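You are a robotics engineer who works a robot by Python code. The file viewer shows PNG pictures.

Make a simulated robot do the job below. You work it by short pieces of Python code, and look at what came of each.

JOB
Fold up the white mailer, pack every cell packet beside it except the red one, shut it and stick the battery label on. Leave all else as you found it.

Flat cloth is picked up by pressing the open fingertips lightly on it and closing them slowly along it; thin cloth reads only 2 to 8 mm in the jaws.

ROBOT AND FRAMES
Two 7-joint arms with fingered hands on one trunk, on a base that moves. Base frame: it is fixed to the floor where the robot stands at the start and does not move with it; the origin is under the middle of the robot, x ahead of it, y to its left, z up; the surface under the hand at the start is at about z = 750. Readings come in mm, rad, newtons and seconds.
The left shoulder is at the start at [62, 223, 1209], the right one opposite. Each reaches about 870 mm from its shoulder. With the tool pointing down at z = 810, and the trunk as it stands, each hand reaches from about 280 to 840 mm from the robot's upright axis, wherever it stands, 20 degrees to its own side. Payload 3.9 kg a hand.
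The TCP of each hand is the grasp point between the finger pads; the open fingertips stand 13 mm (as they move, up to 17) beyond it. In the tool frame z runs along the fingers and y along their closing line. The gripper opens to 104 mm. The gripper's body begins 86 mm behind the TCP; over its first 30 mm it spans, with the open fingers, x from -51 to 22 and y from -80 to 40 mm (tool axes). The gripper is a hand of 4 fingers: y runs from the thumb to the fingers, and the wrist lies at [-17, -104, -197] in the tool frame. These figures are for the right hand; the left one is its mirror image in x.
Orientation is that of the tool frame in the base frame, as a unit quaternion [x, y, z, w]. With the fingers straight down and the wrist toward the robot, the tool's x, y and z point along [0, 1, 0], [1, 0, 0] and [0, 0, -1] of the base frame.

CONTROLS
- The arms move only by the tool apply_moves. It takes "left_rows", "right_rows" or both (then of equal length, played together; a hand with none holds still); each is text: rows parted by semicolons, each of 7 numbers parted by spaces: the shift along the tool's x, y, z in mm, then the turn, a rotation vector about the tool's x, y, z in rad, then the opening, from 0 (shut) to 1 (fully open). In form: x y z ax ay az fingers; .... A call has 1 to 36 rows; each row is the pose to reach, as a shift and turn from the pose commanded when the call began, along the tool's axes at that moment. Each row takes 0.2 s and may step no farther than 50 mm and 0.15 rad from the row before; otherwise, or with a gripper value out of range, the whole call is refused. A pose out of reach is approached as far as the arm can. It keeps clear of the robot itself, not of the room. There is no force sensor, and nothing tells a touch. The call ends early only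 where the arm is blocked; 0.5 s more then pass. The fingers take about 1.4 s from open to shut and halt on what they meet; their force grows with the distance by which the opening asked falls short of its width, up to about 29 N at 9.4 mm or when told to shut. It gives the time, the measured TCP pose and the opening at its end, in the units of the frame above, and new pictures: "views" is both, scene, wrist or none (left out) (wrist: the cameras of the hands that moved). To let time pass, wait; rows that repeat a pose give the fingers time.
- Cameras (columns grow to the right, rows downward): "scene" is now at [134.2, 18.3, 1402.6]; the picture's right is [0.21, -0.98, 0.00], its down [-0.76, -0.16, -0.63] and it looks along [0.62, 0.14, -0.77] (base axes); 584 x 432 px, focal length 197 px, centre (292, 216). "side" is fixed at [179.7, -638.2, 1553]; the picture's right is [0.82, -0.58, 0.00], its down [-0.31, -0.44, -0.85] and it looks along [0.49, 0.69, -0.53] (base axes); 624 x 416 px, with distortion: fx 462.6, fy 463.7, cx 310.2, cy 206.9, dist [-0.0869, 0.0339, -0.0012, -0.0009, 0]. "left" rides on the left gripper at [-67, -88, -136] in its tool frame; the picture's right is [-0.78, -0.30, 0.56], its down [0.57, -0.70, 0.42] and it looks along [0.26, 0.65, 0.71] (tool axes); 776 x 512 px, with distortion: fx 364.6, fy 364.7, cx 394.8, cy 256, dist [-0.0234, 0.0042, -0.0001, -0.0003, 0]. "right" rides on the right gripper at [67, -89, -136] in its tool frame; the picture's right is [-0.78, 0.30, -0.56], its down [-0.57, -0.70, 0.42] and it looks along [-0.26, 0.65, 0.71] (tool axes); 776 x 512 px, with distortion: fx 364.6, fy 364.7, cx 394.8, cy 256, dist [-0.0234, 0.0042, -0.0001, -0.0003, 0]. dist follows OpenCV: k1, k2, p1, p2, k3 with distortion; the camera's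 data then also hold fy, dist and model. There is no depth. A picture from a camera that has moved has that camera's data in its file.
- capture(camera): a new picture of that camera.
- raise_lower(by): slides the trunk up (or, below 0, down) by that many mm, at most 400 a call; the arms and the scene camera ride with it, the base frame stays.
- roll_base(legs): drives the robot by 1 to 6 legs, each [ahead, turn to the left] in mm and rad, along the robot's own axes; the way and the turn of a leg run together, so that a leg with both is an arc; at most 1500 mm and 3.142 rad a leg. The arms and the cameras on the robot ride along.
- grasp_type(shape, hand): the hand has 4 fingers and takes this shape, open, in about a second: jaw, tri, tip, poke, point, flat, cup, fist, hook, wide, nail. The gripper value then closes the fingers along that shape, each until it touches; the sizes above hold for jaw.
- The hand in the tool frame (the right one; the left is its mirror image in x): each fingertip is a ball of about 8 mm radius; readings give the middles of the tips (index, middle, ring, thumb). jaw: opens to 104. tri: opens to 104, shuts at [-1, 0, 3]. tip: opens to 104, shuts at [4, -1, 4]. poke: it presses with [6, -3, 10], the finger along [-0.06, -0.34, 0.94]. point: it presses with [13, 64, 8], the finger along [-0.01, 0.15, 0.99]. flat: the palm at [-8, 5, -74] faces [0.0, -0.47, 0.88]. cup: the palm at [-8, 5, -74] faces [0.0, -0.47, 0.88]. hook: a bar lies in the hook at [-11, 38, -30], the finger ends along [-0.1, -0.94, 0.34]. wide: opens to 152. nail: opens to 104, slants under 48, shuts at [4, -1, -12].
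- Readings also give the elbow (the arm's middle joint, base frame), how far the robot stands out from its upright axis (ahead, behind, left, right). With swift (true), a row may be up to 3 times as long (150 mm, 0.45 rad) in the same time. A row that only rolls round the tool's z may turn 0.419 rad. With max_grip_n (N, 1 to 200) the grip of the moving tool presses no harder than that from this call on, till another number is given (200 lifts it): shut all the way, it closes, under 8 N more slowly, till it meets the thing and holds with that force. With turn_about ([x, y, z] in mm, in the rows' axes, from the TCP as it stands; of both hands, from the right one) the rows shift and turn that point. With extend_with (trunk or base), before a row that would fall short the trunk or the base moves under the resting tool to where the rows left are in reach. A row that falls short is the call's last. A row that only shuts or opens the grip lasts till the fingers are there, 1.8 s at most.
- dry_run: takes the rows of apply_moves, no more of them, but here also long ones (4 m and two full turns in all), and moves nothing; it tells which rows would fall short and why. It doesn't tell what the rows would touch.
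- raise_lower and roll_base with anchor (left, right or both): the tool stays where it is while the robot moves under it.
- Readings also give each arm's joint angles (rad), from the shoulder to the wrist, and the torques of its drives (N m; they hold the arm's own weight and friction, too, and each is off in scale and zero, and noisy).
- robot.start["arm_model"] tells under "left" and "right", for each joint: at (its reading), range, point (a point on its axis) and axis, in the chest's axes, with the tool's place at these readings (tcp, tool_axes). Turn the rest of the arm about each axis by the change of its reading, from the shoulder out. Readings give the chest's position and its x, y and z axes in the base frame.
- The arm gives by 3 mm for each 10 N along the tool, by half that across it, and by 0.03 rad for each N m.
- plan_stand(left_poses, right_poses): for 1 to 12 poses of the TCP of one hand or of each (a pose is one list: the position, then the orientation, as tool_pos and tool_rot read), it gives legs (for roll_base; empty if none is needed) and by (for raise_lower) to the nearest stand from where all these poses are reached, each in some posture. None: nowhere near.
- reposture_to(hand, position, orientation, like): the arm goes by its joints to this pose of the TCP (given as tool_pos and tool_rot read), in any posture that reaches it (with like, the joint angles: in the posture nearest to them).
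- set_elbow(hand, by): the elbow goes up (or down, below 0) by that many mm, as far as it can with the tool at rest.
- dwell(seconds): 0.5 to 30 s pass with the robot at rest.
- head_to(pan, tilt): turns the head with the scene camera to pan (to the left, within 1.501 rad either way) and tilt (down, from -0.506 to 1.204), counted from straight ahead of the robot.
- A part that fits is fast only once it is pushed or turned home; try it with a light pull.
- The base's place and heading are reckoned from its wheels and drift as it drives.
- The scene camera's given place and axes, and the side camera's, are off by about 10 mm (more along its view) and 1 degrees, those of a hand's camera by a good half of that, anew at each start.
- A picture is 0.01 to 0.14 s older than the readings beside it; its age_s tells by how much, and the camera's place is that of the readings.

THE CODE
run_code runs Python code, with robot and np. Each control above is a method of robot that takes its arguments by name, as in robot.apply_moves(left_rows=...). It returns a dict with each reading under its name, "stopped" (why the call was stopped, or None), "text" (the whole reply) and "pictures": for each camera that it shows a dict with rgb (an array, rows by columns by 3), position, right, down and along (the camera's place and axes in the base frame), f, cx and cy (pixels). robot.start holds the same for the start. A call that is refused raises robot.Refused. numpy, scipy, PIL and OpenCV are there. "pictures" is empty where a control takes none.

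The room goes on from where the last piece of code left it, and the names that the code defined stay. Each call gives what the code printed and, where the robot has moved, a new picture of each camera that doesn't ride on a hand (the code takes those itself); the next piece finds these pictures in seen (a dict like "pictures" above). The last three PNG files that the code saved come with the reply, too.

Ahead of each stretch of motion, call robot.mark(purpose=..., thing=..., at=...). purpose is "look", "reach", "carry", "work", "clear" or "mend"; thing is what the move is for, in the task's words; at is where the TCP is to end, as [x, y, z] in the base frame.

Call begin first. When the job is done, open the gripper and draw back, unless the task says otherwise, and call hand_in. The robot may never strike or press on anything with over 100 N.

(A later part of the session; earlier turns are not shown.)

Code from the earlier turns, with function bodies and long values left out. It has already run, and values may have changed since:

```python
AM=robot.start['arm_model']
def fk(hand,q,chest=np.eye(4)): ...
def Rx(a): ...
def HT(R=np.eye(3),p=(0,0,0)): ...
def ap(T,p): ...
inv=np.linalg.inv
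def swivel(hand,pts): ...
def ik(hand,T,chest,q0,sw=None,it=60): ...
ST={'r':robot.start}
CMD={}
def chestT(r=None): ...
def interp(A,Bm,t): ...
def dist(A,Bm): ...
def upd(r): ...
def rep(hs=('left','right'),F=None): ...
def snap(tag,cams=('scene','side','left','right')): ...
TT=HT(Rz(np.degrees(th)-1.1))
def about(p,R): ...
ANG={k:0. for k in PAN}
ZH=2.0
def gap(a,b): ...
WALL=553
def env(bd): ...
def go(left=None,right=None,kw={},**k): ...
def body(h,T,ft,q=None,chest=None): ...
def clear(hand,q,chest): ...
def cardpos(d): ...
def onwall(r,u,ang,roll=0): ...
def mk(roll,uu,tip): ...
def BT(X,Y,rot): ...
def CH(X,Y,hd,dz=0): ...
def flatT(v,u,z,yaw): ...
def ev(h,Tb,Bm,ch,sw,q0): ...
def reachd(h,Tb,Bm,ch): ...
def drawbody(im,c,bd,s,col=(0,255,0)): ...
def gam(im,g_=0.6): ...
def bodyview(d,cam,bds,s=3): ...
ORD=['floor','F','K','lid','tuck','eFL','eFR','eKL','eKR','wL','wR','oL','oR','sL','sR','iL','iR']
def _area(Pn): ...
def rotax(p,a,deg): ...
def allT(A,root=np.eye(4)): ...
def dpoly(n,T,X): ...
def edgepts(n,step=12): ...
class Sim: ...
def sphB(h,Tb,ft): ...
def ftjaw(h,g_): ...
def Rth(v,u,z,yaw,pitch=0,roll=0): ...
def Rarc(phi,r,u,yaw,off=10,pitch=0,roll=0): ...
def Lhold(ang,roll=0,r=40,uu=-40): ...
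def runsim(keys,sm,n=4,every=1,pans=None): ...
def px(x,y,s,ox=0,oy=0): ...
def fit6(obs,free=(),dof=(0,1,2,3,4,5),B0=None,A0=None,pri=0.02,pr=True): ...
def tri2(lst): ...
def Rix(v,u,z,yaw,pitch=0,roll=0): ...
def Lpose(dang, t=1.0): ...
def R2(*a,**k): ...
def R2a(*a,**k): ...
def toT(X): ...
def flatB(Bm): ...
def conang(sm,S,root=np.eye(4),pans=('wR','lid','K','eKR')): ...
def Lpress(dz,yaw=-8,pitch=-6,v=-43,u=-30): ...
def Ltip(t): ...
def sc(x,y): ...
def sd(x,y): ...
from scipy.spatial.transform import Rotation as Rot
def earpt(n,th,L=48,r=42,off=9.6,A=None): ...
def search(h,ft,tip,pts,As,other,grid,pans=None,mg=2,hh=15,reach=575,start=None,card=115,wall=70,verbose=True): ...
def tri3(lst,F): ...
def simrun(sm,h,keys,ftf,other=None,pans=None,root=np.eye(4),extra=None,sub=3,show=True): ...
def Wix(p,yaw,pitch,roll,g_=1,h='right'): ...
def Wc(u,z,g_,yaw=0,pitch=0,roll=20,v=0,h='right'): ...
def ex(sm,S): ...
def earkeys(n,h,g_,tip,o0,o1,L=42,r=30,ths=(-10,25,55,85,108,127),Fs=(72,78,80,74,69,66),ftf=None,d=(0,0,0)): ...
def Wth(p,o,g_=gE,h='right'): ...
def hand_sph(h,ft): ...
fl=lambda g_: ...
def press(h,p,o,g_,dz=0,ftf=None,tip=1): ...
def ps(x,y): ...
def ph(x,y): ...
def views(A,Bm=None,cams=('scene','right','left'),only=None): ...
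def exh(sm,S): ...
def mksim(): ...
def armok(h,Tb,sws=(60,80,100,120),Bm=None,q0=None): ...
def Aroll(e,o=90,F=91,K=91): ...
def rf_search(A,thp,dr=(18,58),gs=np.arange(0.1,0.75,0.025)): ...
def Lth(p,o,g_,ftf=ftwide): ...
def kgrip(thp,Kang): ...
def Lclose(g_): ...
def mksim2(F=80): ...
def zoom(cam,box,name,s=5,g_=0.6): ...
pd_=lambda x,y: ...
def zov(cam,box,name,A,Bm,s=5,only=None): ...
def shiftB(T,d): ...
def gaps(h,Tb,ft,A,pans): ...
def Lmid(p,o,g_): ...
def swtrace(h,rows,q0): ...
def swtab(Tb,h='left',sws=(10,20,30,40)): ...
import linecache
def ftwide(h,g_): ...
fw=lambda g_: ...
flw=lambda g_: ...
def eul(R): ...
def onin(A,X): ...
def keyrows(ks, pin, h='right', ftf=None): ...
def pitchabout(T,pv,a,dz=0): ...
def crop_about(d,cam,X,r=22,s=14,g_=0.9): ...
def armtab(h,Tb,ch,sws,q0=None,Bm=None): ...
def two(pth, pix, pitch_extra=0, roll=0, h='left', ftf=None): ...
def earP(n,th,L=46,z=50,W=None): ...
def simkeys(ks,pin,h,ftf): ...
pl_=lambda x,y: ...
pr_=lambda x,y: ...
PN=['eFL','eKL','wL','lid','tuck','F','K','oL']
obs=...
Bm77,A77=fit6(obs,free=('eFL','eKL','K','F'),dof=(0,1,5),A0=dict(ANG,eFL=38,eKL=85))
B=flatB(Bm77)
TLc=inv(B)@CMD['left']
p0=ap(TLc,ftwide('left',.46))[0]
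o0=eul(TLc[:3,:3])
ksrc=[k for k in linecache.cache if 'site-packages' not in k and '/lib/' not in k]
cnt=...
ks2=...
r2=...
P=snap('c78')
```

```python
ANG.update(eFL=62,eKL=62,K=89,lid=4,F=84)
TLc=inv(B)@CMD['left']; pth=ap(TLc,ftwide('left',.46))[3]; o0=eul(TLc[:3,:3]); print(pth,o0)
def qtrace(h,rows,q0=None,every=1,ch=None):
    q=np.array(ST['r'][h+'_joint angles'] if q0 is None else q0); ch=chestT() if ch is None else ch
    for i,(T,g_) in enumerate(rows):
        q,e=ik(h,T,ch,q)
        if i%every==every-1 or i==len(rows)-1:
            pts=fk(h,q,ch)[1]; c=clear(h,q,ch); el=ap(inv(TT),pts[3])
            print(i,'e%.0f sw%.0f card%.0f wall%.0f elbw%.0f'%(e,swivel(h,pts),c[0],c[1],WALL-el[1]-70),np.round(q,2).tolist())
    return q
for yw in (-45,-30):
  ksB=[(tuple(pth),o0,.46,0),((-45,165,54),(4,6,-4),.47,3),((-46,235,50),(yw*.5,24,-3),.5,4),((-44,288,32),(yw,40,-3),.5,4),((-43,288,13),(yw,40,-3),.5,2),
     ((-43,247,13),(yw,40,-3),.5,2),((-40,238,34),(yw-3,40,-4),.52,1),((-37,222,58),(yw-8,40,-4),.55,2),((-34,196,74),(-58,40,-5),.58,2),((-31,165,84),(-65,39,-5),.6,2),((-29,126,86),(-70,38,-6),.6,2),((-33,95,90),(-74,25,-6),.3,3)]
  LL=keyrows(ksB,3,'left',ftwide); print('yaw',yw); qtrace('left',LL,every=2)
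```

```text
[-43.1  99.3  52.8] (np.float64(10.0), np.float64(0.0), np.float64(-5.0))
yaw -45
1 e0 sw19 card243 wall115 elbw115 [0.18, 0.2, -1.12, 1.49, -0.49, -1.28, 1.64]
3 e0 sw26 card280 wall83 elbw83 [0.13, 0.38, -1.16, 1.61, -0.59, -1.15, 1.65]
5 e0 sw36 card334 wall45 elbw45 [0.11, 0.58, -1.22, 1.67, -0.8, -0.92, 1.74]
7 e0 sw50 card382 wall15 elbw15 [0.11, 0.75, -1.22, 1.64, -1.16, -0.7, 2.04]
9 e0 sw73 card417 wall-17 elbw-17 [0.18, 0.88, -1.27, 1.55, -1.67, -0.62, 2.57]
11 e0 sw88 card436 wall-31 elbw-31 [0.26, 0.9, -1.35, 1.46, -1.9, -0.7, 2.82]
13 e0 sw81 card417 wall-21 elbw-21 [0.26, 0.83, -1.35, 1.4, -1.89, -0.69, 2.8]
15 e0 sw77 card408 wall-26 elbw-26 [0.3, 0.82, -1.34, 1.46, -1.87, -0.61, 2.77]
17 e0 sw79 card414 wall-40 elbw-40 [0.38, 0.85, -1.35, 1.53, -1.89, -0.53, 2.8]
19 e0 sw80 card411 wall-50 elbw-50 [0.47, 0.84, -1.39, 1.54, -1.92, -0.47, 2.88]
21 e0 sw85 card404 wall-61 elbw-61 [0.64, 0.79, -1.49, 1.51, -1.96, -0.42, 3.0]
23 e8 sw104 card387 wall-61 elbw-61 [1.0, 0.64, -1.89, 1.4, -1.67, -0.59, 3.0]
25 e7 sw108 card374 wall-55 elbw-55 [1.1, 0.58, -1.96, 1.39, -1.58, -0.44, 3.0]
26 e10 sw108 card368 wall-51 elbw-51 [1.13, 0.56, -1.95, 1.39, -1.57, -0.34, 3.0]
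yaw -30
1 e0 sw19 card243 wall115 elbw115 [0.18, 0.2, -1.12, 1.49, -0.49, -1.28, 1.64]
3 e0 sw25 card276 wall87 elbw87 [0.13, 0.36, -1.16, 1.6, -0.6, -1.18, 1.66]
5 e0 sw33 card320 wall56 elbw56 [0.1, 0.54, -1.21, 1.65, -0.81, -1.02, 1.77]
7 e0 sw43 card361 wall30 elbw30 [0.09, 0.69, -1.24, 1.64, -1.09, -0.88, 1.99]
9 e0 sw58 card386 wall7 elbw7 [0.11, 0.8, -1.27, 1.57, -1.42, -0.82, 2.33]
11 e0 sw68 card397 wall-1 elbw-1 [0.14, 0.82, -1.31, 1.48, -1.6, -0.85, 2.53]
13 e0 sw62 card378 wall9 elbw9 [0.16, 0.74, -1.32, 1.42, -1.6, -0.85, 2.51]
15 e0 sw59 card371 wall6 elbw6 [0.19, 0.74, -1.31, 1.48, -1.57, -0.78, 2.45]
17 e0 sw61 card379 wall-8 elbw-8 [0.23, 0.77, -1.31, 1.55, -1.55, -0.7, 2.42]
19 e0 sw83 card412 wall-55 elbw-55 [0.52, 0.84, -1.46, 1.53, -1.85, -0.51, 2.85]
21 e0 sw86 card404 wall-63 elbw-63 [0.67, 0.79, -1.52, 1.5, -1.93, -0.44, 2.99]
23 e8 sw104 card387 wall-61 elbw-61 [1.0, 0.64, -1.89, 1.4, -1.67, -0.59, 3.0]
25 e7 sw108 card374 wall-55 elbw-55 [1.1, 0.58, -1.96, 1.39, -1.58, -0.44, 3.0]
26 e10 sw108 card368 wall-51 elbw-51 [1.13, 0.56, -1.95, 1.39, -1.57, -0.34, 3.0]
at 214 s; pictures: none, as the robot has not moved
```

```python
print(ap(inv(TT),B[:3,3]))
def ikall(h,T,sw,ch=None,n=40,seed=0):
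    ch=chestT() if ch is None else ch; rng=np.random.default_rng(seed); rg=np.array(AM[h]['range']); out=[]
    q0=np.array(ST['r'][h+'_joint angles'])
    for j5 in (-2.4,-1.2,0,1.2,2.4):
        for j6 in (-.8,.8):
            for j7 in (-2,0,2):
                q=q0.copy(); q[4:]=j5,j6,j7; q,e=ik(h,T,ch,q,sw,it=50)
                if e<1 and abs(swivel(h,fk(h,q,ch)[1])-sw)<2 and not any(np.abs(q-x).max()<0.1 for x in out): out.append(q)
    return out
for dB in ((0,0),(-10,-60)):
  Bx=B@HT(np.eye(3),[dB[0],dB[1],0]); print('== shift',dB,ap(inv(TT),Bx[:3,3]).round())
  for yw,pit in ((-55,36),(-70,36)):
    T_=Bx@Lth((-43,286,13),(yw,pit,-3),.5)
    for q in ikall('left',T_,5):
        print(yw,pit,np.round(q,2).tolist(),'wall %.0f'%clear('left',q,chestT())[1])
        if q[5]<0 or True:
            ksD=[((-43,286,13),(yw,pit,-3),.5,0),((-43,247,13),(yw,pit,-3),.5,2),((-40,238,34),(yw,pit,-4),.52,1),((-37,222,58),(min(yw,-60),38,-4),.55,2),((-34,196,74),(min(yw,-64),38,-5),.58,2),((-31,165,84),(min(yw,-68),38,-5),.6,2),((-29,126,86),(-72,38,-6),.6,2),((-33,95,90),(-76,20,-6),.3,3),((-20,125,70),(-88,5,-3),.3,3)]
            B_=B; B=Bx; LL=keyrows(ksD,3,'left',ftwide); B=B_
            qtrace('left',LL,q0=q,every=4)
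```

```text
[720.7 246.1 801. ]
== shift (0, 0) [721. 246. 801.]
-55 36 [-0.44, 0.08, -0.16, 1.77, 1.41, -0.71, -1.52] wall 69
3 e0 sw-5 card429 wall90 elbw239 [-0.41, 0.02, -0.27, 1.83, 1.22, -0.68, -1.35]
7 e0 sw-6 card415 wall91 elbw224 [-0.3, 0.01, -0.34, 1.83, 1.12, -0.76, -1.22]
11 e0 sw-9 card376 wall110 elbw212 [-0.15, -0.06, -0.45, 1.71, 0.9, -0.82, -1.03]
15 e0 sw-4 card348 wall106 elbw180 [0.05, -0.06, -0.54, 1.58, 0.59, -1.09, -0.81]
16 e0 sw-1 card347 wall102 elbw167 [0.11, -0.04, -0.56, 1.53, 0.58, -1.15, -0.82]
-55 36 [-0.41, 0.07, -0.17, 1.39, -1.31, 0.71, 1.07] wall 59
3 e0 sw-1 card418 wall86 elbw222 [-0.36, 0.06, -0.27, 1.45, -1.41, 0.63, 1.21]
7 e0 sw3 card415 wall94 elbw189 [-0.24, 0.11, -0.36, 1.46, -1.5, 0.65, 1.41]
11 e0 sw9 card382 wall114 elbw148 [-0.03, 0.13, -0.49, 1.37, -1.69, 0.63, 1.69]
15 e0 sw27 card378 wall74 elbw80 [0.26, 0.24, -0.63, 1.31, -2.08, 0.84, 2.16]
16 e0 sw30 card381 wall67 elbw70 [0.32, 0.24, -0.66, 1.26, -2.11, 0.92, 2.16]
-70 36 [-0.3, 0.04, -0.02, 1.29, -1.55, 1.04, 1.15] wall 22
3 e0 sw-4 card433 wall56 elbw220 [-0.28, -0.02, -0.1, 1.38, -1.64, 0.96, 1.27]
7 e0 sw-9 card410 wall85 elbw225 [-0.25, -0.07, -0.17, 1.44, -1.72, 0.89, 1.41]
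11 e0 sw-9 card382 wall118 elbw209 [-0.12, -0.09, -0.27, 1.37, -1.92, 0.82, 1.62]
15 e0 sw6 card378 wall82 elbw148 [0.11, 0.01, -0.36, 1.32, -2.32, 1.02, 2.0]
16 e0 sw9 card381 wall73 elbw134 [0.18, 0.03, -0.38, 1.28, -2.36, 1.08, 2.01]
-70 36 [-0.33, 0.04, -0.06, 1.69, 1.38, -1.04, -1.58] wall 28
3 e0 sw-5 card439 wall58 elbw230 [-0.32, -0.03, -0.16, 1.76, 1.24, -0.97, -1.44]
7 e0 sw-13 card411 wall82 elbw241 [-0.29, -0.1, -0.25, 1.81, 1.11, -0.93, -1.3]
11 e0 sw-18 card368 wall111 elbw241 [-0.18, -0.18, -0.37, 1.7, 0.85, -0.91, -1.12]
15 e0 sw-12 card349 wall107 elbw207 [0.02, -0.16, -0.46, 1.57, 0.52, -1.14, -0.9]
16 e0 sw-9 card349 wall103 elbw194 [0.08, -0.14, -0.48, 1.52, 0.5, -1.2, -0.9]
== shift (-10, -60) [759. 199. 801.]
-55 36 [-0.35, 0.17, -0.46, 1.4, -1.02, 0.44, 0.93] wall 103
3 e0 sw3 card361 wall130 elbw186 [-0.26, 0.18, -0.58, 1.43, -1.08, 0.33, 1.06]
7 e0 sw15 card365 wall133 elbw133 [-0.06, 0.26, -0.73, 1.42, -1.13, 0.3, 1.29]
11 e0 sw32 card336 wall73 elbw73 [0.28, 0.3, -0.98, 1.28, -1.21, 0.22, 1.66]
15 e0 sw82 card334 wall-10 elbw-10 [0.95, 0.39, -1.61, 1.17, -1.28, 0.22, 2.4]
16 e0 sw84 card337 wall-5 elbw-5 [0.98, 0.36, -1.63, 1.12, -1.28, 0.33, 2.36]
-55 36 [-0.39, 0.18, -0.4, 1.76, 1.38, -0.44, -1.41] wall 114
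3 e0 sw-6 card378 wall134 elbw222 [-0.34, 0.07, -0.48, 1.78, 1.11, -0.46, -1.2]
7 e0 sw-7 card365 wall135 elbw212 [-0.23, 0.02, -0.52, 1.76, 1.02, -0.58, -1.08]
11 e0 sw-10 card324 wall154 elbw208 [-0.06, -0.09, -0.58, 1.6, 0.81, -0.68, -0.91]
15 e0 sw-6 card297 wall152 elbw188 [0.14, -0.14, -0.62, 1.44, 0.53, -0.99, -0.71]
16 e0 sw-2 card298 wall149 elbw176 [0.2, -0.13, -0.64, 1.38, 0.53, -1.06, -0.73]
-70 36 [-0.27, 0.11, -0.27, 1.29, -1.41, 0.81, 1.14] wall 68
3 e0 sw-1 card399 wall103 elbw199 [-0.23, 0.06, -0.35, 1.34, -1.49, 0.72, 1.27]
7 e0 sw-4 card371 wall132 elbw198 [-0.17, 0.02, -0.41, 1.37, -1.59, 0.64, 1.42]
11 e0 sw1 card336 wall159 elbw172 [0.02, -0.0, -0.52, 1.26, -1.79, 0.57, 1.71]
15 e0 sw19 card334 wall112 elbw112 [0.31, 0.07, -0.61, 1.18, -2.21, 0.83, 2.2]
16 e0 sw23 card339 wall103 elbw103 [0.37, 0.07, -0.64, 1.13, -2.23, 0.9, 2.19]
-70 36 [-0.31, 0.11, -0.28, 1.69, 1.39, -0.81, -1.51] wall 73
3 e0 sw-4 card399 wall103 elbw212 [-0.27, 0.04, -0.37, 1.72, 1.22, -0.75, -1.34]
7 e0 sw-11 card371 wall127 elbw225 [-0.23, -0.05, -0.44, 1.74, 1.05, -0.72, -1.19]
11 e0 sw-17 card325 wall156 elbw231 [-0.1, -0.17, -0.51, 1.59, 0.79, -0.74, -0.99]
15 e0 sw-12 card299 wall153 elbw207 [0.11, -0.21, -0.56, 1.42, 0.48, -1.03, -0.78]
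16 e0 sw-9 card299 wall149 elbw195 [0.17, -0.2, -0.57, 1.37, 0.47, -1.1, -0.79]
at 214 s; pictures: none, as the robot has not moved
```

```python
ch=chestT()
ksB=[(tuple(pth),o0,.46,0),((-46,150,56),(6,3,-4),.47,2),((-50,178,75),(3,5,-3),.48,1),((-52,190,110),(0,6,-2),.5,1)]
LB=keyrows(ksB,3,'left',ftwide); qa=qtrace('left',LB)
def jtrace(h,qa,qb,ft,n=12,pans=None,A=None,other=None):
    ch=chestT(); pans=pans or [p for p in ORD]
    for t in np.linspace(0,1,n+1):
        q=np.array(qa)*(1-t)+np.array(qb)*t; T,pts,ax=fk(h,q,ch); bd=body(h,T,ft,q,ch); X=ap(inv(B),bd[0][:,:3]); Ts=allT(A or ANG)
        gp={p:(dpoly(p,Ts[p],X)[0]-bd[0][:,3]-1.25).min() for p in pans}; k=min(gp,key=gp.get)
        print('%.2f'%t,'tcp',ap(inv(B),T[:3,3]).round(),np.round(eul((inv(B)@T)[:3,:3])),'sw%.0f'%swivel(h,pts),env(bd),k,round(gp[k]),'' if other is None else gap(bd,other))
Tend=B@Lth((-43,292,70),(-55,34,-3),.5)
qb,e=ik('left',Tend,ch,[-0.44,0.08,-0.16,1.77,1.41,-0.71,-1.52],5); print(qb.round(2),e)
jtrace('left',qa,qb,ftwide('left',.5))
```

```text
0 e0 sw17 card230 wall126 elbw126 [0.2, 0.13, -1.1, 1.43, -0.45, -1.3, 1.64]
1 e0 sw19 card247 wall113 elbw113 [0.17, 0.22, -1.11, 1.52, -0.47, -1.29, 1.61]
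2 e0 sw22 card267 wall96 elbw96 [0.13, 0.32, -1.11, 1.66, -0.48, -1.3, 1.55]
3 e0 sw23 card280 wall84 elbw84 [0.12, 0.37, -1.1, 1.81, -0.46, -1.35, 1.46]
[-0.5  0.1 -0.2  2.   1.2 -0.7 -1.2] 0.00040451932587250936
0.00 tcp [ -5. 190. 117.] [ 0.  6. -2.] sw23 (272, 84, 101.5) wL 15 
0.08 tcp [-20. 192. 100.] [-7. -2. -1.] sw20 (277, 96, 86.6) wL 25 
0.17 tcp [-35. 193.  88.] [-14.  -8.  -3.] sw17 (284, 109, 69.1) eKL 23 
0.25 tcp [-49. 193.  80.] [-22. -12.  -6.] sw15 (294, 123, 57.3) eFL 9 
0.33 tcp [-60. 192.  75.] [-29. -13. -11.] sw13 (306, 129, 50.6) eFL 4 
0.42 tcp [-67. 191.  73.] [-36. -11. -16.] sw10 (321, 112, 47.9) eFL 3 
0.50 tcp [-71. 191.  74.] [-43.  -6. -19.] sw8 (336, 98, 50.1) eFL 4 
0.58 tcp [-71. 193.  76.] [-49.   1. -21.] sw7 (352, 86, 56.4) eFL 8 
0.67 tcp [-67. 198.  80.] [-54.   8. -21.] sw6 (362, 76, 62.9) eFL 15 
0.75 tcp [-59. 206.  85.] [-58.  16. -19.] sw5 (371, 69, 61.6) eFL 27 
0.83 tcp [-48. 219.  90.] [-59.  23. -15.] sw4 (386, 63, 61.3) eFL 44 
0.92 tcp [-35. 238.  95.] [-58.  29.  -9.] sw4 (400, 60, 62.0) iL 59 
1.00 tcp [-22. 264. 101.] [-55.  34.  -3.] sw5 (410, 59, 63.7) iL 65
at 214 s; pictures: none, as the robot has not moved
```

```python
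ksB=[(tuple(pth),o0,.46,0),((-46,145,56),(7,3,-4),.47,1),((-48,185,80),(5,5,-3),.48,1),((-48,212,115),(4,6,-2),.5,1)]
LB=keyrows(ksB,3,'left',ftwide); print([round(dist(a[0],b[0])[0]) for a,b in zip([(CMD['left'],0)]+LB,LB)])
qa=qtrace('left',LB)
Tend=B@Lth((-43,292,55),(-55,35,-3),.5)
qb,e=ik('left',Tend,ch,[-0.44,0.08,-0.16,1.77,1.41,-0.71,-1.52],5)
jtrace('left',qa,qb,ftwide('left',.5))
robot.mark(purpose='reach',thing='left side flap of the white mailer',at=list(map(float,Tend[:3,3])))
go(LB,None,ftl=flw,ftr=fw,box=False,every=0,lim=(30,45,10))
P=snap('c79'); views(ANG,B,['scene','left','right'])
```

```text
[44, 46, 45]
0 e0 sw18 card242 wall117 elbw117 [0.17, 0.2, -1.11, 1.5, -0.47, -1.3, 1.63]
1 e0 sw21 card271 wall96 elbw96 [0.12, 0.32, -1.1, 1.69, -0.49, -1.33, 1.56]
2 e0 sw24 card294 wall82 elbw82 [0.09, 0.41, -1.07, 1.85, -0.47, -1.39, 1.48]
0.00 tcp [ -1. 216. 122.] [ 4.  6. -2.] sw24 (291, 81, 106.5) wL 33 
0.08 tcp [-17. 217. 102.] [-4. -2. -0.] sw21 (295, 94, 88.2) wL 35 
0.17 tcp [-33. 217.  87.] [-12.  -9.  -2.] sw18 (301, 107, 67.4) eKL 43 
0.25 tcp [-47. 215.  76.] [-20. -13.  -6.] sw16 (309, 121, 52.8) eFL 32 
0.33 tcp [-59. 212.  69.] [-28. -14. -10.] sw14 (320, 116, 44.0) eFL 21 
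0.42 tcp [-68. 209.  66.] [-35. -12. -16.] sw12 (333, 100, 39.3) eFL 16 
0.50 tcp [-73. 207.  65.] [-42.  -8. -20.] sw10 (347, 87, 39.9) eFL 16 
0.58 tcp [-74. 206.  66.] [-49.  -0. -22.] sw8 (361, 77, 45.3) eFL 17 
0.67 tcp [-70. 207.  69.] [-55.   8. -22.] sw7 (364, 69, 52.3) eFL 20 
0.75 tcp [-62. 213.  73.] [-59.  16. -19.] sw6 (372, 64, 49.8) eFL 26 
0.83 tcp [-50. 224.  77.] [-60.  24. -15.] sw5 (386, 61, 48.4) eFL 39 
0.92 tcp [-37. 240.  82.] [-59.  30.  -9.] sw5 (400, 60, 48.1) iL 45 
1.00 tcp [-22. 265.  86.] [-55.  35.  -3.] sw5 (407, 61, 48.7) iL 51 
DRY 3 ['every row is in reach']
left wide w 74.4 tcp [ -0.6 212.2 122.7] err [ 0.6 -3.3  0.5] 0.004 sw 23 clr 293 83 q [0.086, 0.403, -1.066, 1.85, -0.478, -1.386, 1.482]
   tips [[44.7, 204.6, 123.7], [43.2, 225.9, 122.6], [43.3, 249.4, 126.6], [-46.4, 208.4, 115.4]]
at 216 s; pictures: scene, side, a.png, b.png, c.png
```

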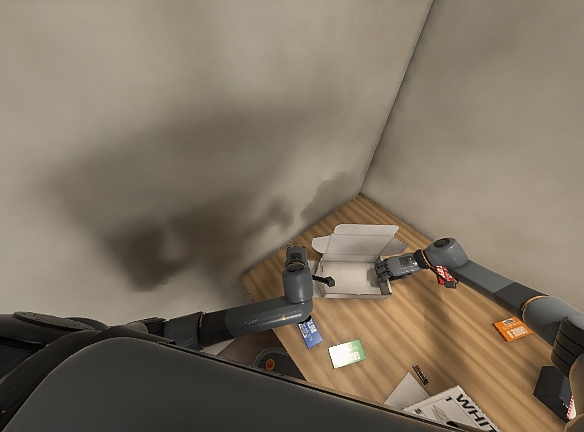

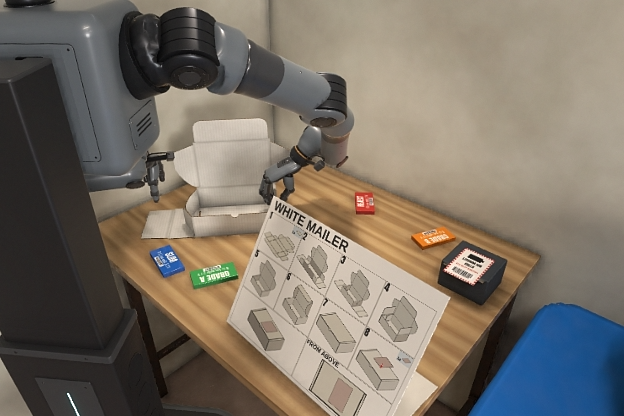

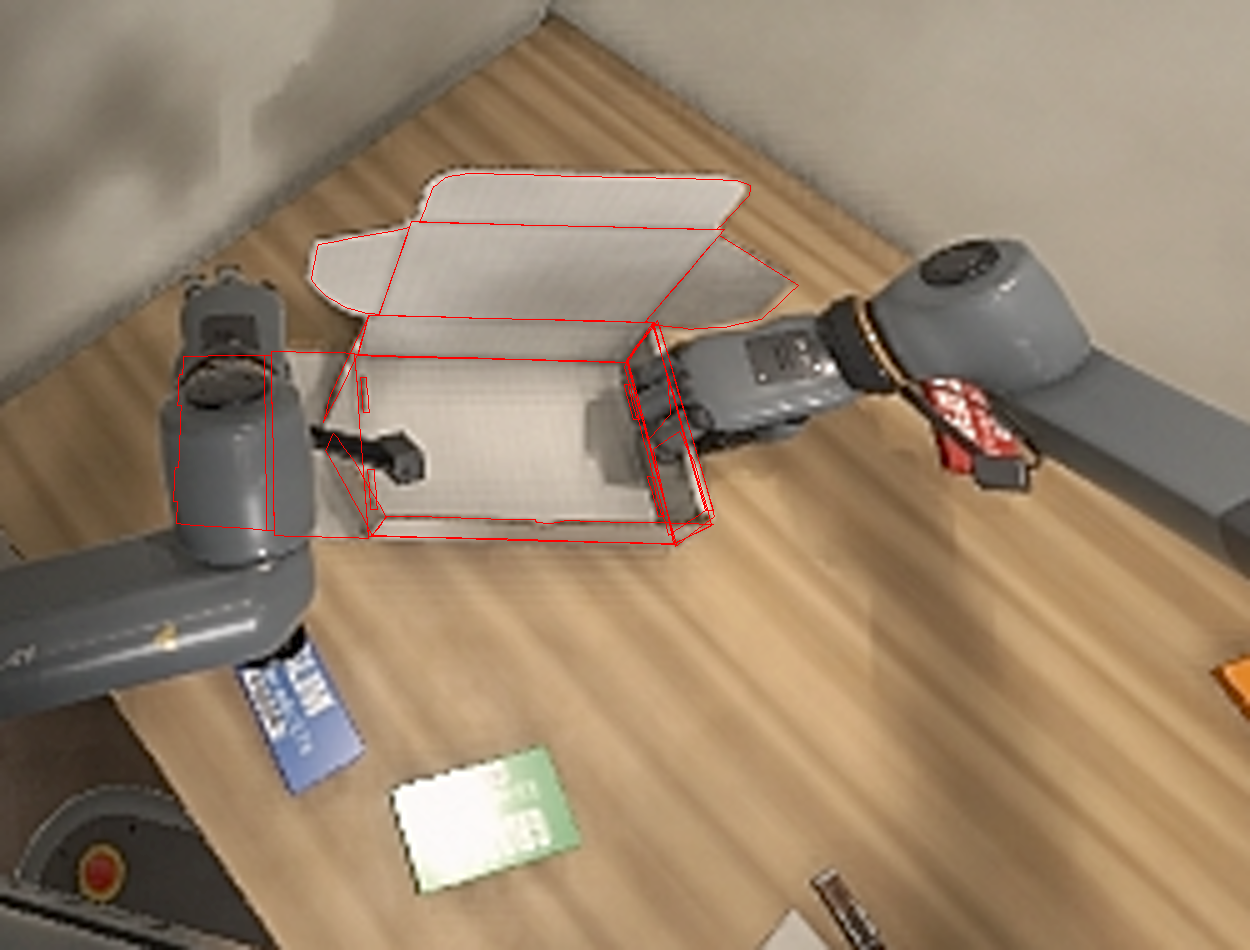

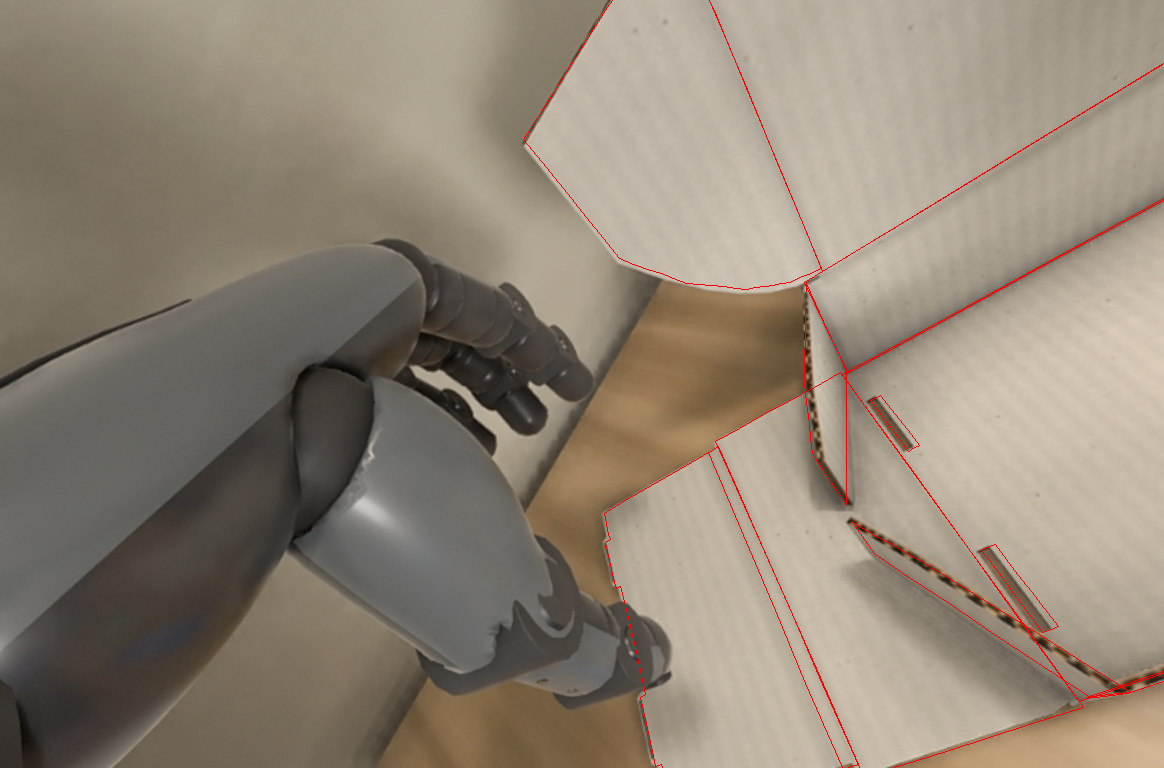

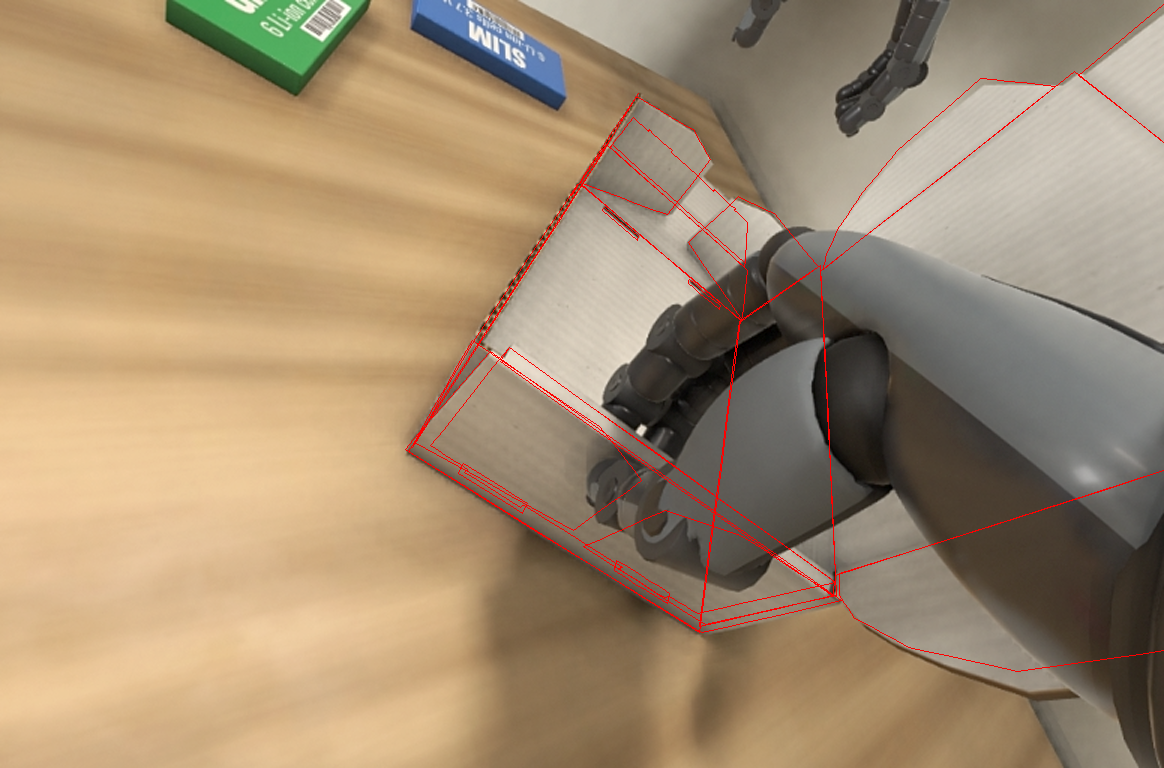

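```python
try:
    r=upd(robot.reposture_to(hand='left',position=[float(x) for x in Tend[:3,3]],orientation=[float(x) for x in Rot.from_matrix(Tend[:3,:3]).as_quat()],like=[float(x) for x in qb]))
    CMD['left']=Tend.copy(); print(r['stopped'],r['clock'],[l for l in r['text'].split('\n') if not l.startswith(('left','right','trunk','robot','stands','chest','head'))]); print(qb.round(2))
except robot.Refused as e: print('REFUSED',e)
rep()
P=snap('c80'); views(ANG,B,['scene','left','right'])
```

```text
None 219.2 ['clock: 219.2']
[-0.5  0.1 -0.2  1.9  1.2 -0.7 -1.3]
left wide w 74.4 tcp [-21.1 264.3  86.3] err [ 0.7 -0.3  0.1] 0.006 sw 8 clr 474 60 q [-0.496, 0.122, -0.194, 1.943, 1.285, -0.705, -1.333]
   tips [[-6.8, 227.0, 109.1], [10.7, 239.0, 107.8], [29.5, 253.3, 111.6], [-43.4, 293.3, 57.5]]
right wide w 18.2 tcp [ -21.4 -117.9   61.2] err [-1.5  1.6 12.1] 0.007 sw 99 clr 142 402 q [0.691, 0.955, -1.382, 0.904, -0.728, 1.098, 0.939]
   tips [[-29.1, -104.5, 59.4], [-9.0, -102.5, 59.7], [10.2, -102.7, 61.7], [-23.0, -122.6, 62.9]]
at 219 s; pictures: scene, side, a.png, b.png, c.png
```

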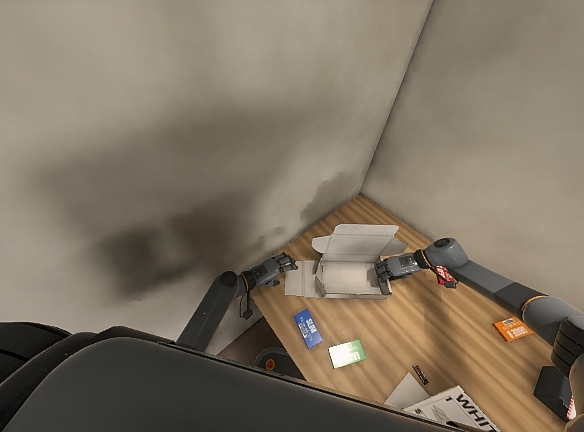

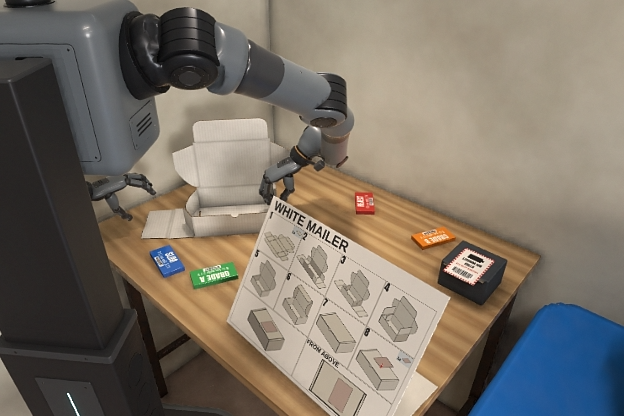

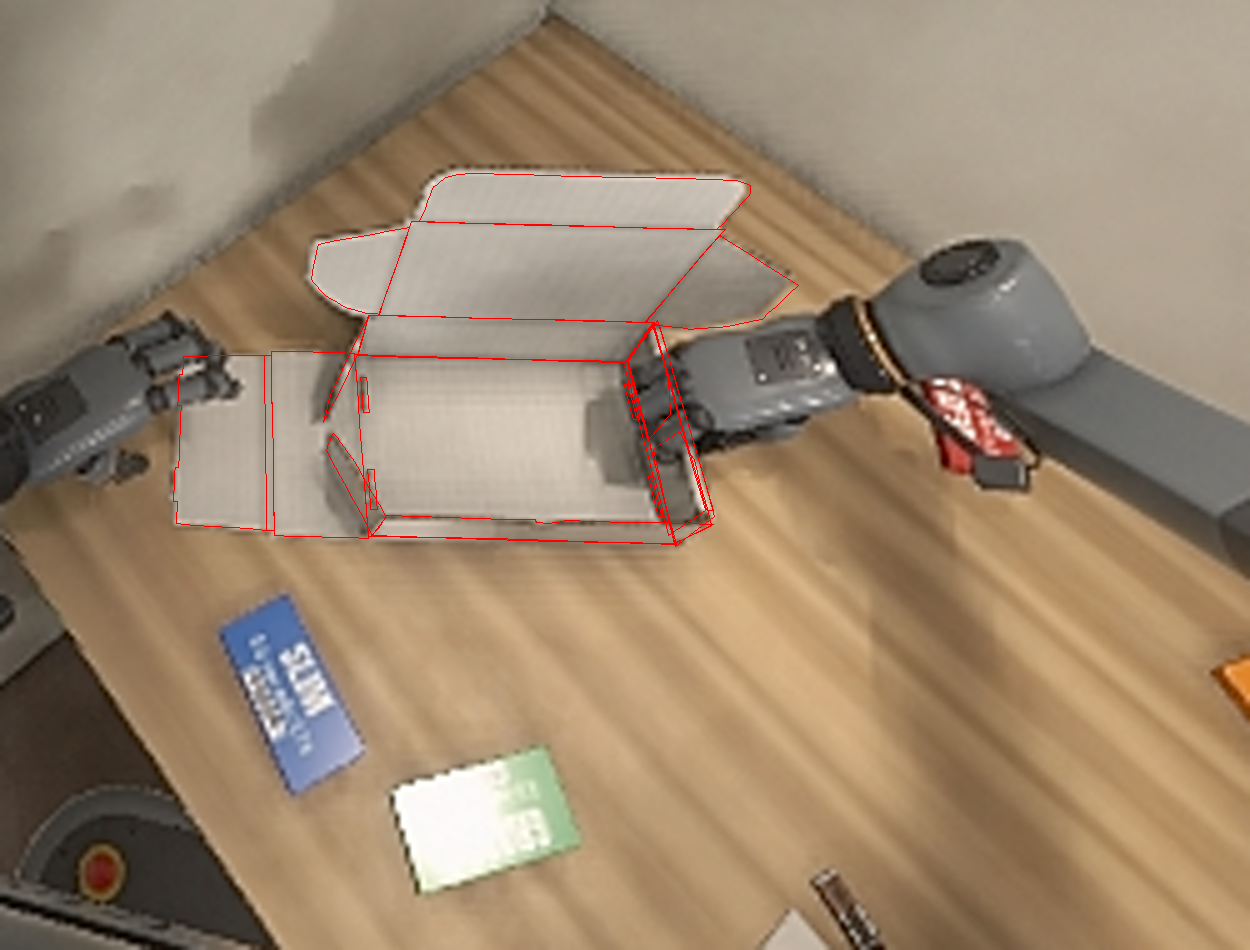

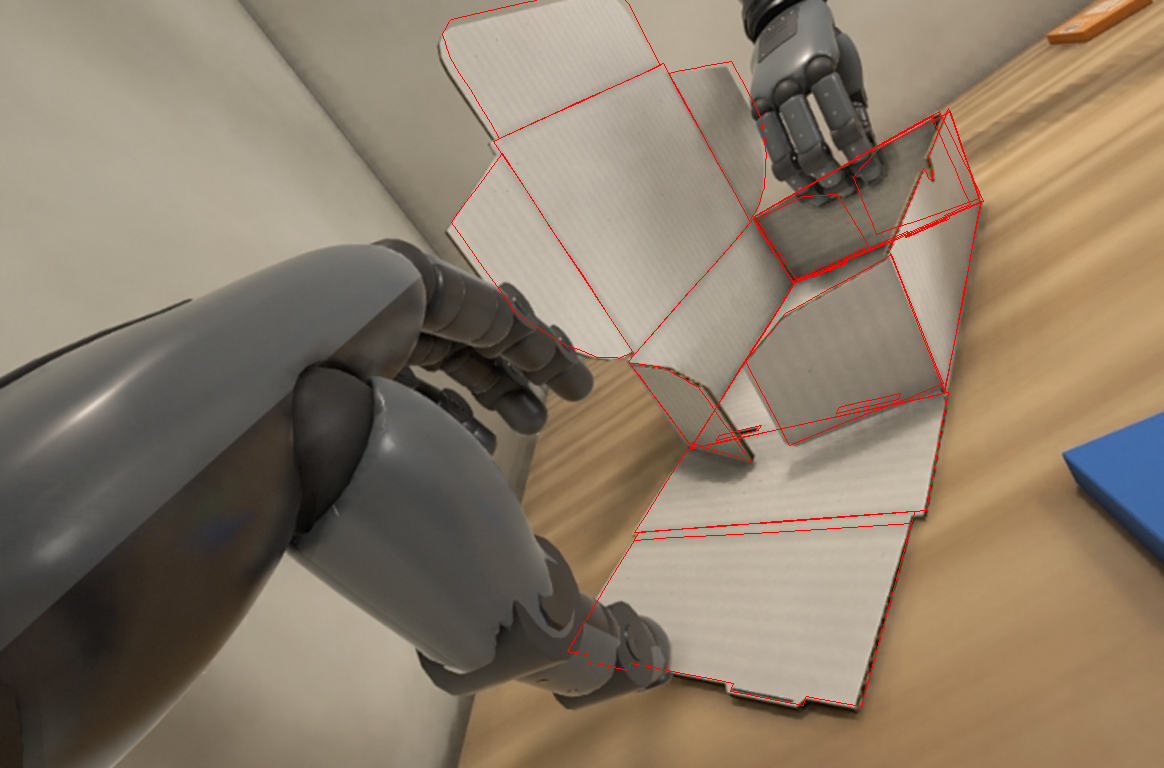

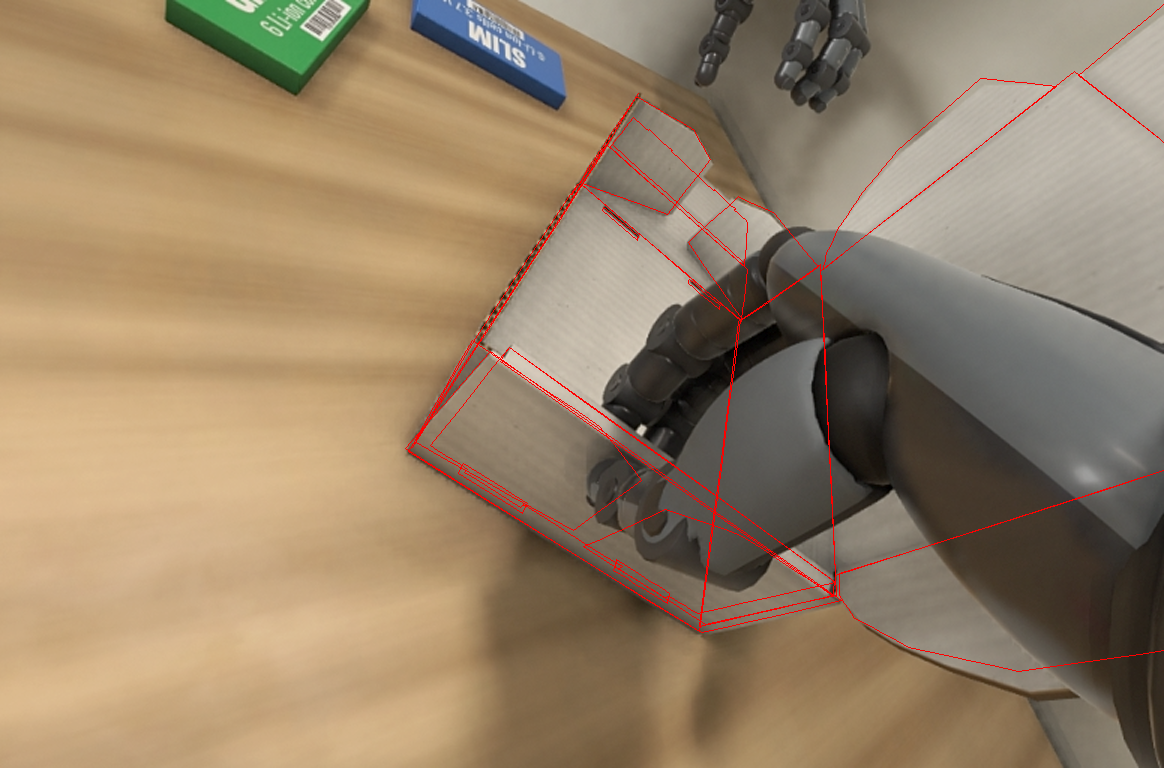

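```python
zoom('left',(490,110,620,215),'a.png',9,0.55)
zov('left',(490,110,620,215),'b.png',ANG,B,9)
```

```text
at 219 s; pictures: a.png, b.png
```

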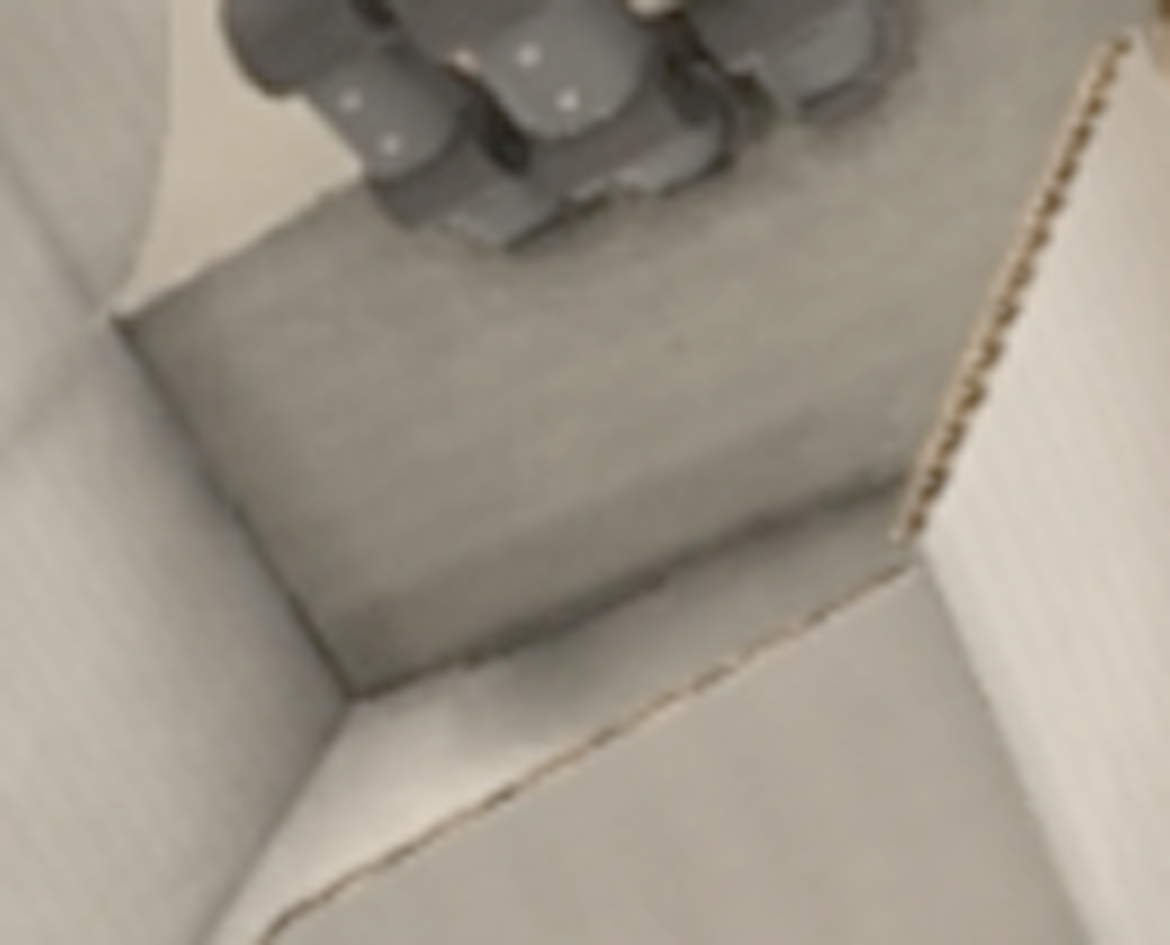

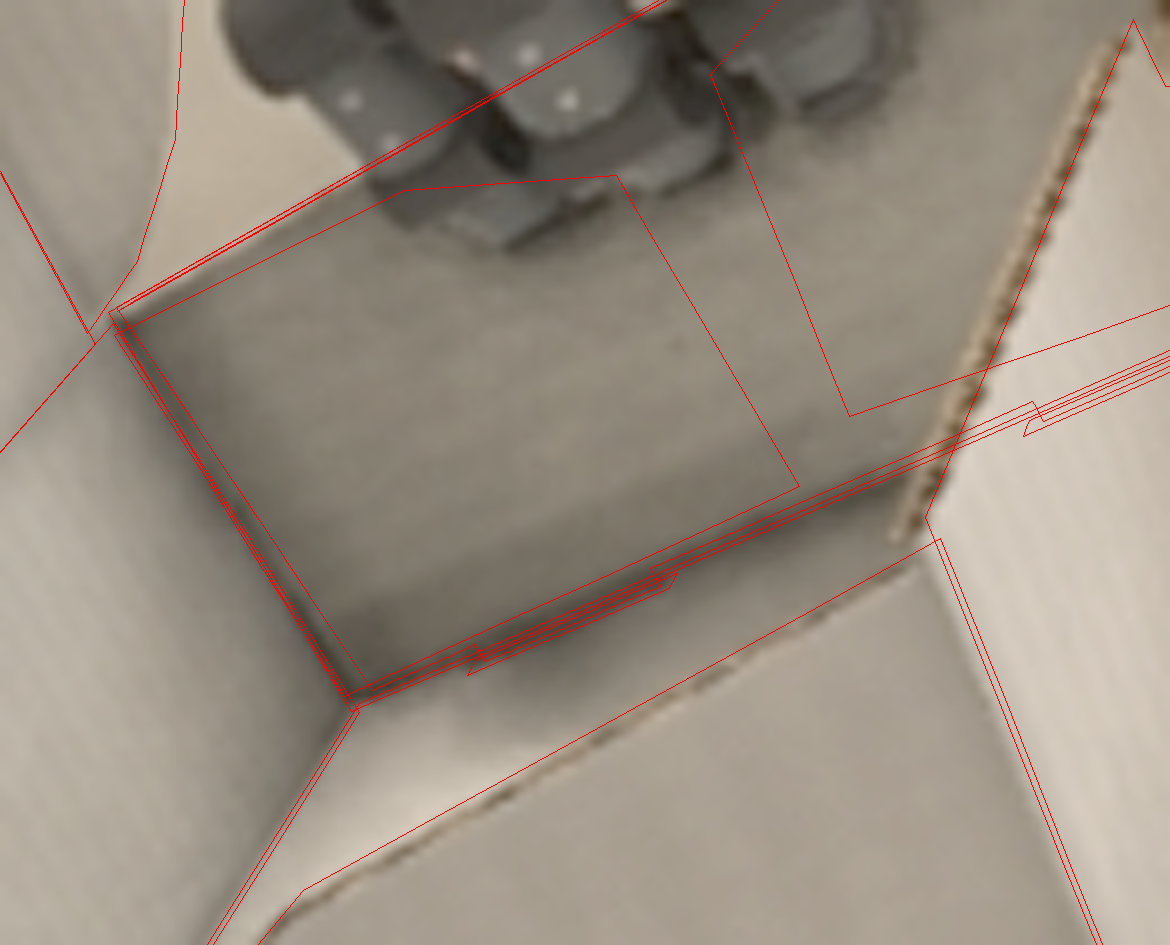

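```python
TRc=inv(B)@CMD['right']; pvR=np.array([0,-119.25,0.]); TRflat=TRc.copy(); TRflat[2,3]+=5.5
root9=about(pvR,Rx(9))
oU=(-55,37,-3)
for p in [(-43,286,12.5),(-43,260,12.5),(-43,246,12.5)]:
    sm=Sim(ANG,{'eFL':62,'eKL':62},['oL','sL','iL']); sm.step(np.zeros((0,4)),root9,pans=['oL','sL','iL'],it=60)
    S=sphB('left',Lth(p,oU,.5),ftwide('left',.5)); Ts=allT(sm.A,root9)
    print(sm.txt(),'end',ap(Ts['iL'],np.array([[-40,268.5,ZH]])).round(),{n:(round(float((dpoly(n,Ts[n],S[:,:3])[0]-S[:,3]-1.25).min())),int((dpoly(n,Ts[n],S[:,:3])[0]-S[:,3]).argmin())) for n in ('iL','oL','eFL','eKL','wL')},'low',(S[:,2]-S[:,3]).min().round(1))
RR=[(B@interp(TRc,TRflat,1.0),0.)]+[(B@about(pvR,Rx(a))@TRflat,0.) for a in (1.5,3.5,5.5,7.5,9)]
LL=keyrows([((-43,292,55),(-55,35,-3),.5,0),((-43,288,24),oU,.5,3),((-43,286,12.5),oU,.5,3)],3,'left',ftwide)
robot.mark(purpose='work',thing='white mailer: tip it so the left flap lifts off the table',at=list(map(float,RR[-1][0][:3,3])))
go(LL,RR,ftl=flw,ftr=fw,box=False,every=3,lim=(30,45,10))
P=snap('c81'); views(sm.A,B@root9,['scene','left','right'])
```

```text
oL=-6 sL=-2 iL=-1 |  end [[-40. 265.  42.]] {'iL': (17, 19), 'oL': (36, 9), 'eFL': (71, 9), 'eKL': (74, 9), 'wL': (128, 14)} low 6.1
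oL=-6 sL=-2 iL=-1 |  end [[-40. 265.  42.]] {'iL': (-1, 35), 'oL': (19, 9), 'eFL': (46, 9), 'eKL': (49, 9), 'wL': (108, 13)} low 6.1
oL=-6 sL=-2 iL=-1 |  end [[-40. 265.  42.]] {'iL': (-12, 35), 'oL': (18, 9), 'eFL': (32, 9), 'eKL': (37, 9), 'wL': (98, 13)} low 6.1
 2 hh(295, iT, m1) | l e0 sw7 j6 -0.7 j7 -1.5 env(397, 68, 15.5)  | r e0 sw97 j6 1.2 j7 0.9 env(128, 201, 42.0) 
 5 hh(303, iT, m1) | l e0 sw6 j6 -0.7 j7 -1.6 env(393, 69, 4.0)  | r e0 sw92 j6 1.3 j7 0.8 env(110, 182, 40.6) 
DRY 6 ['every row is in reach']
left wide w 74.4 tcp [-20.2 256.1  43.7] err [ 0.6 -1.   0.9] 0.009 sw 16 clr 460 70 q [-0.41, 0.222, -0.251, 1.754, 1.59, -0.581, -1.571]
   tips [[-6.1, 219.6, 68.0], [11.3, 231.7, 66.6], [29.9, 246.2, 70.4], [-42.1, 284.0, 13.6]]
right wide w 16.8 tcp [ -20.  -126.7   60.9] err [-0.1  1.4  7. ] 0.007 sw 94 clr 117 421 q [0.672, 0.84, -1.353, 0.642, -0.602, 1.314, 0.784]
   tips [[-27.8, -111.3, 60.7], [-8.6, -110.3, 61.6], [11.0, -111.3, 63.4], [-21.3, -131.7, 61.8]]
at 222 s; pictures: scene, side, a.png, b.png, c.png
```

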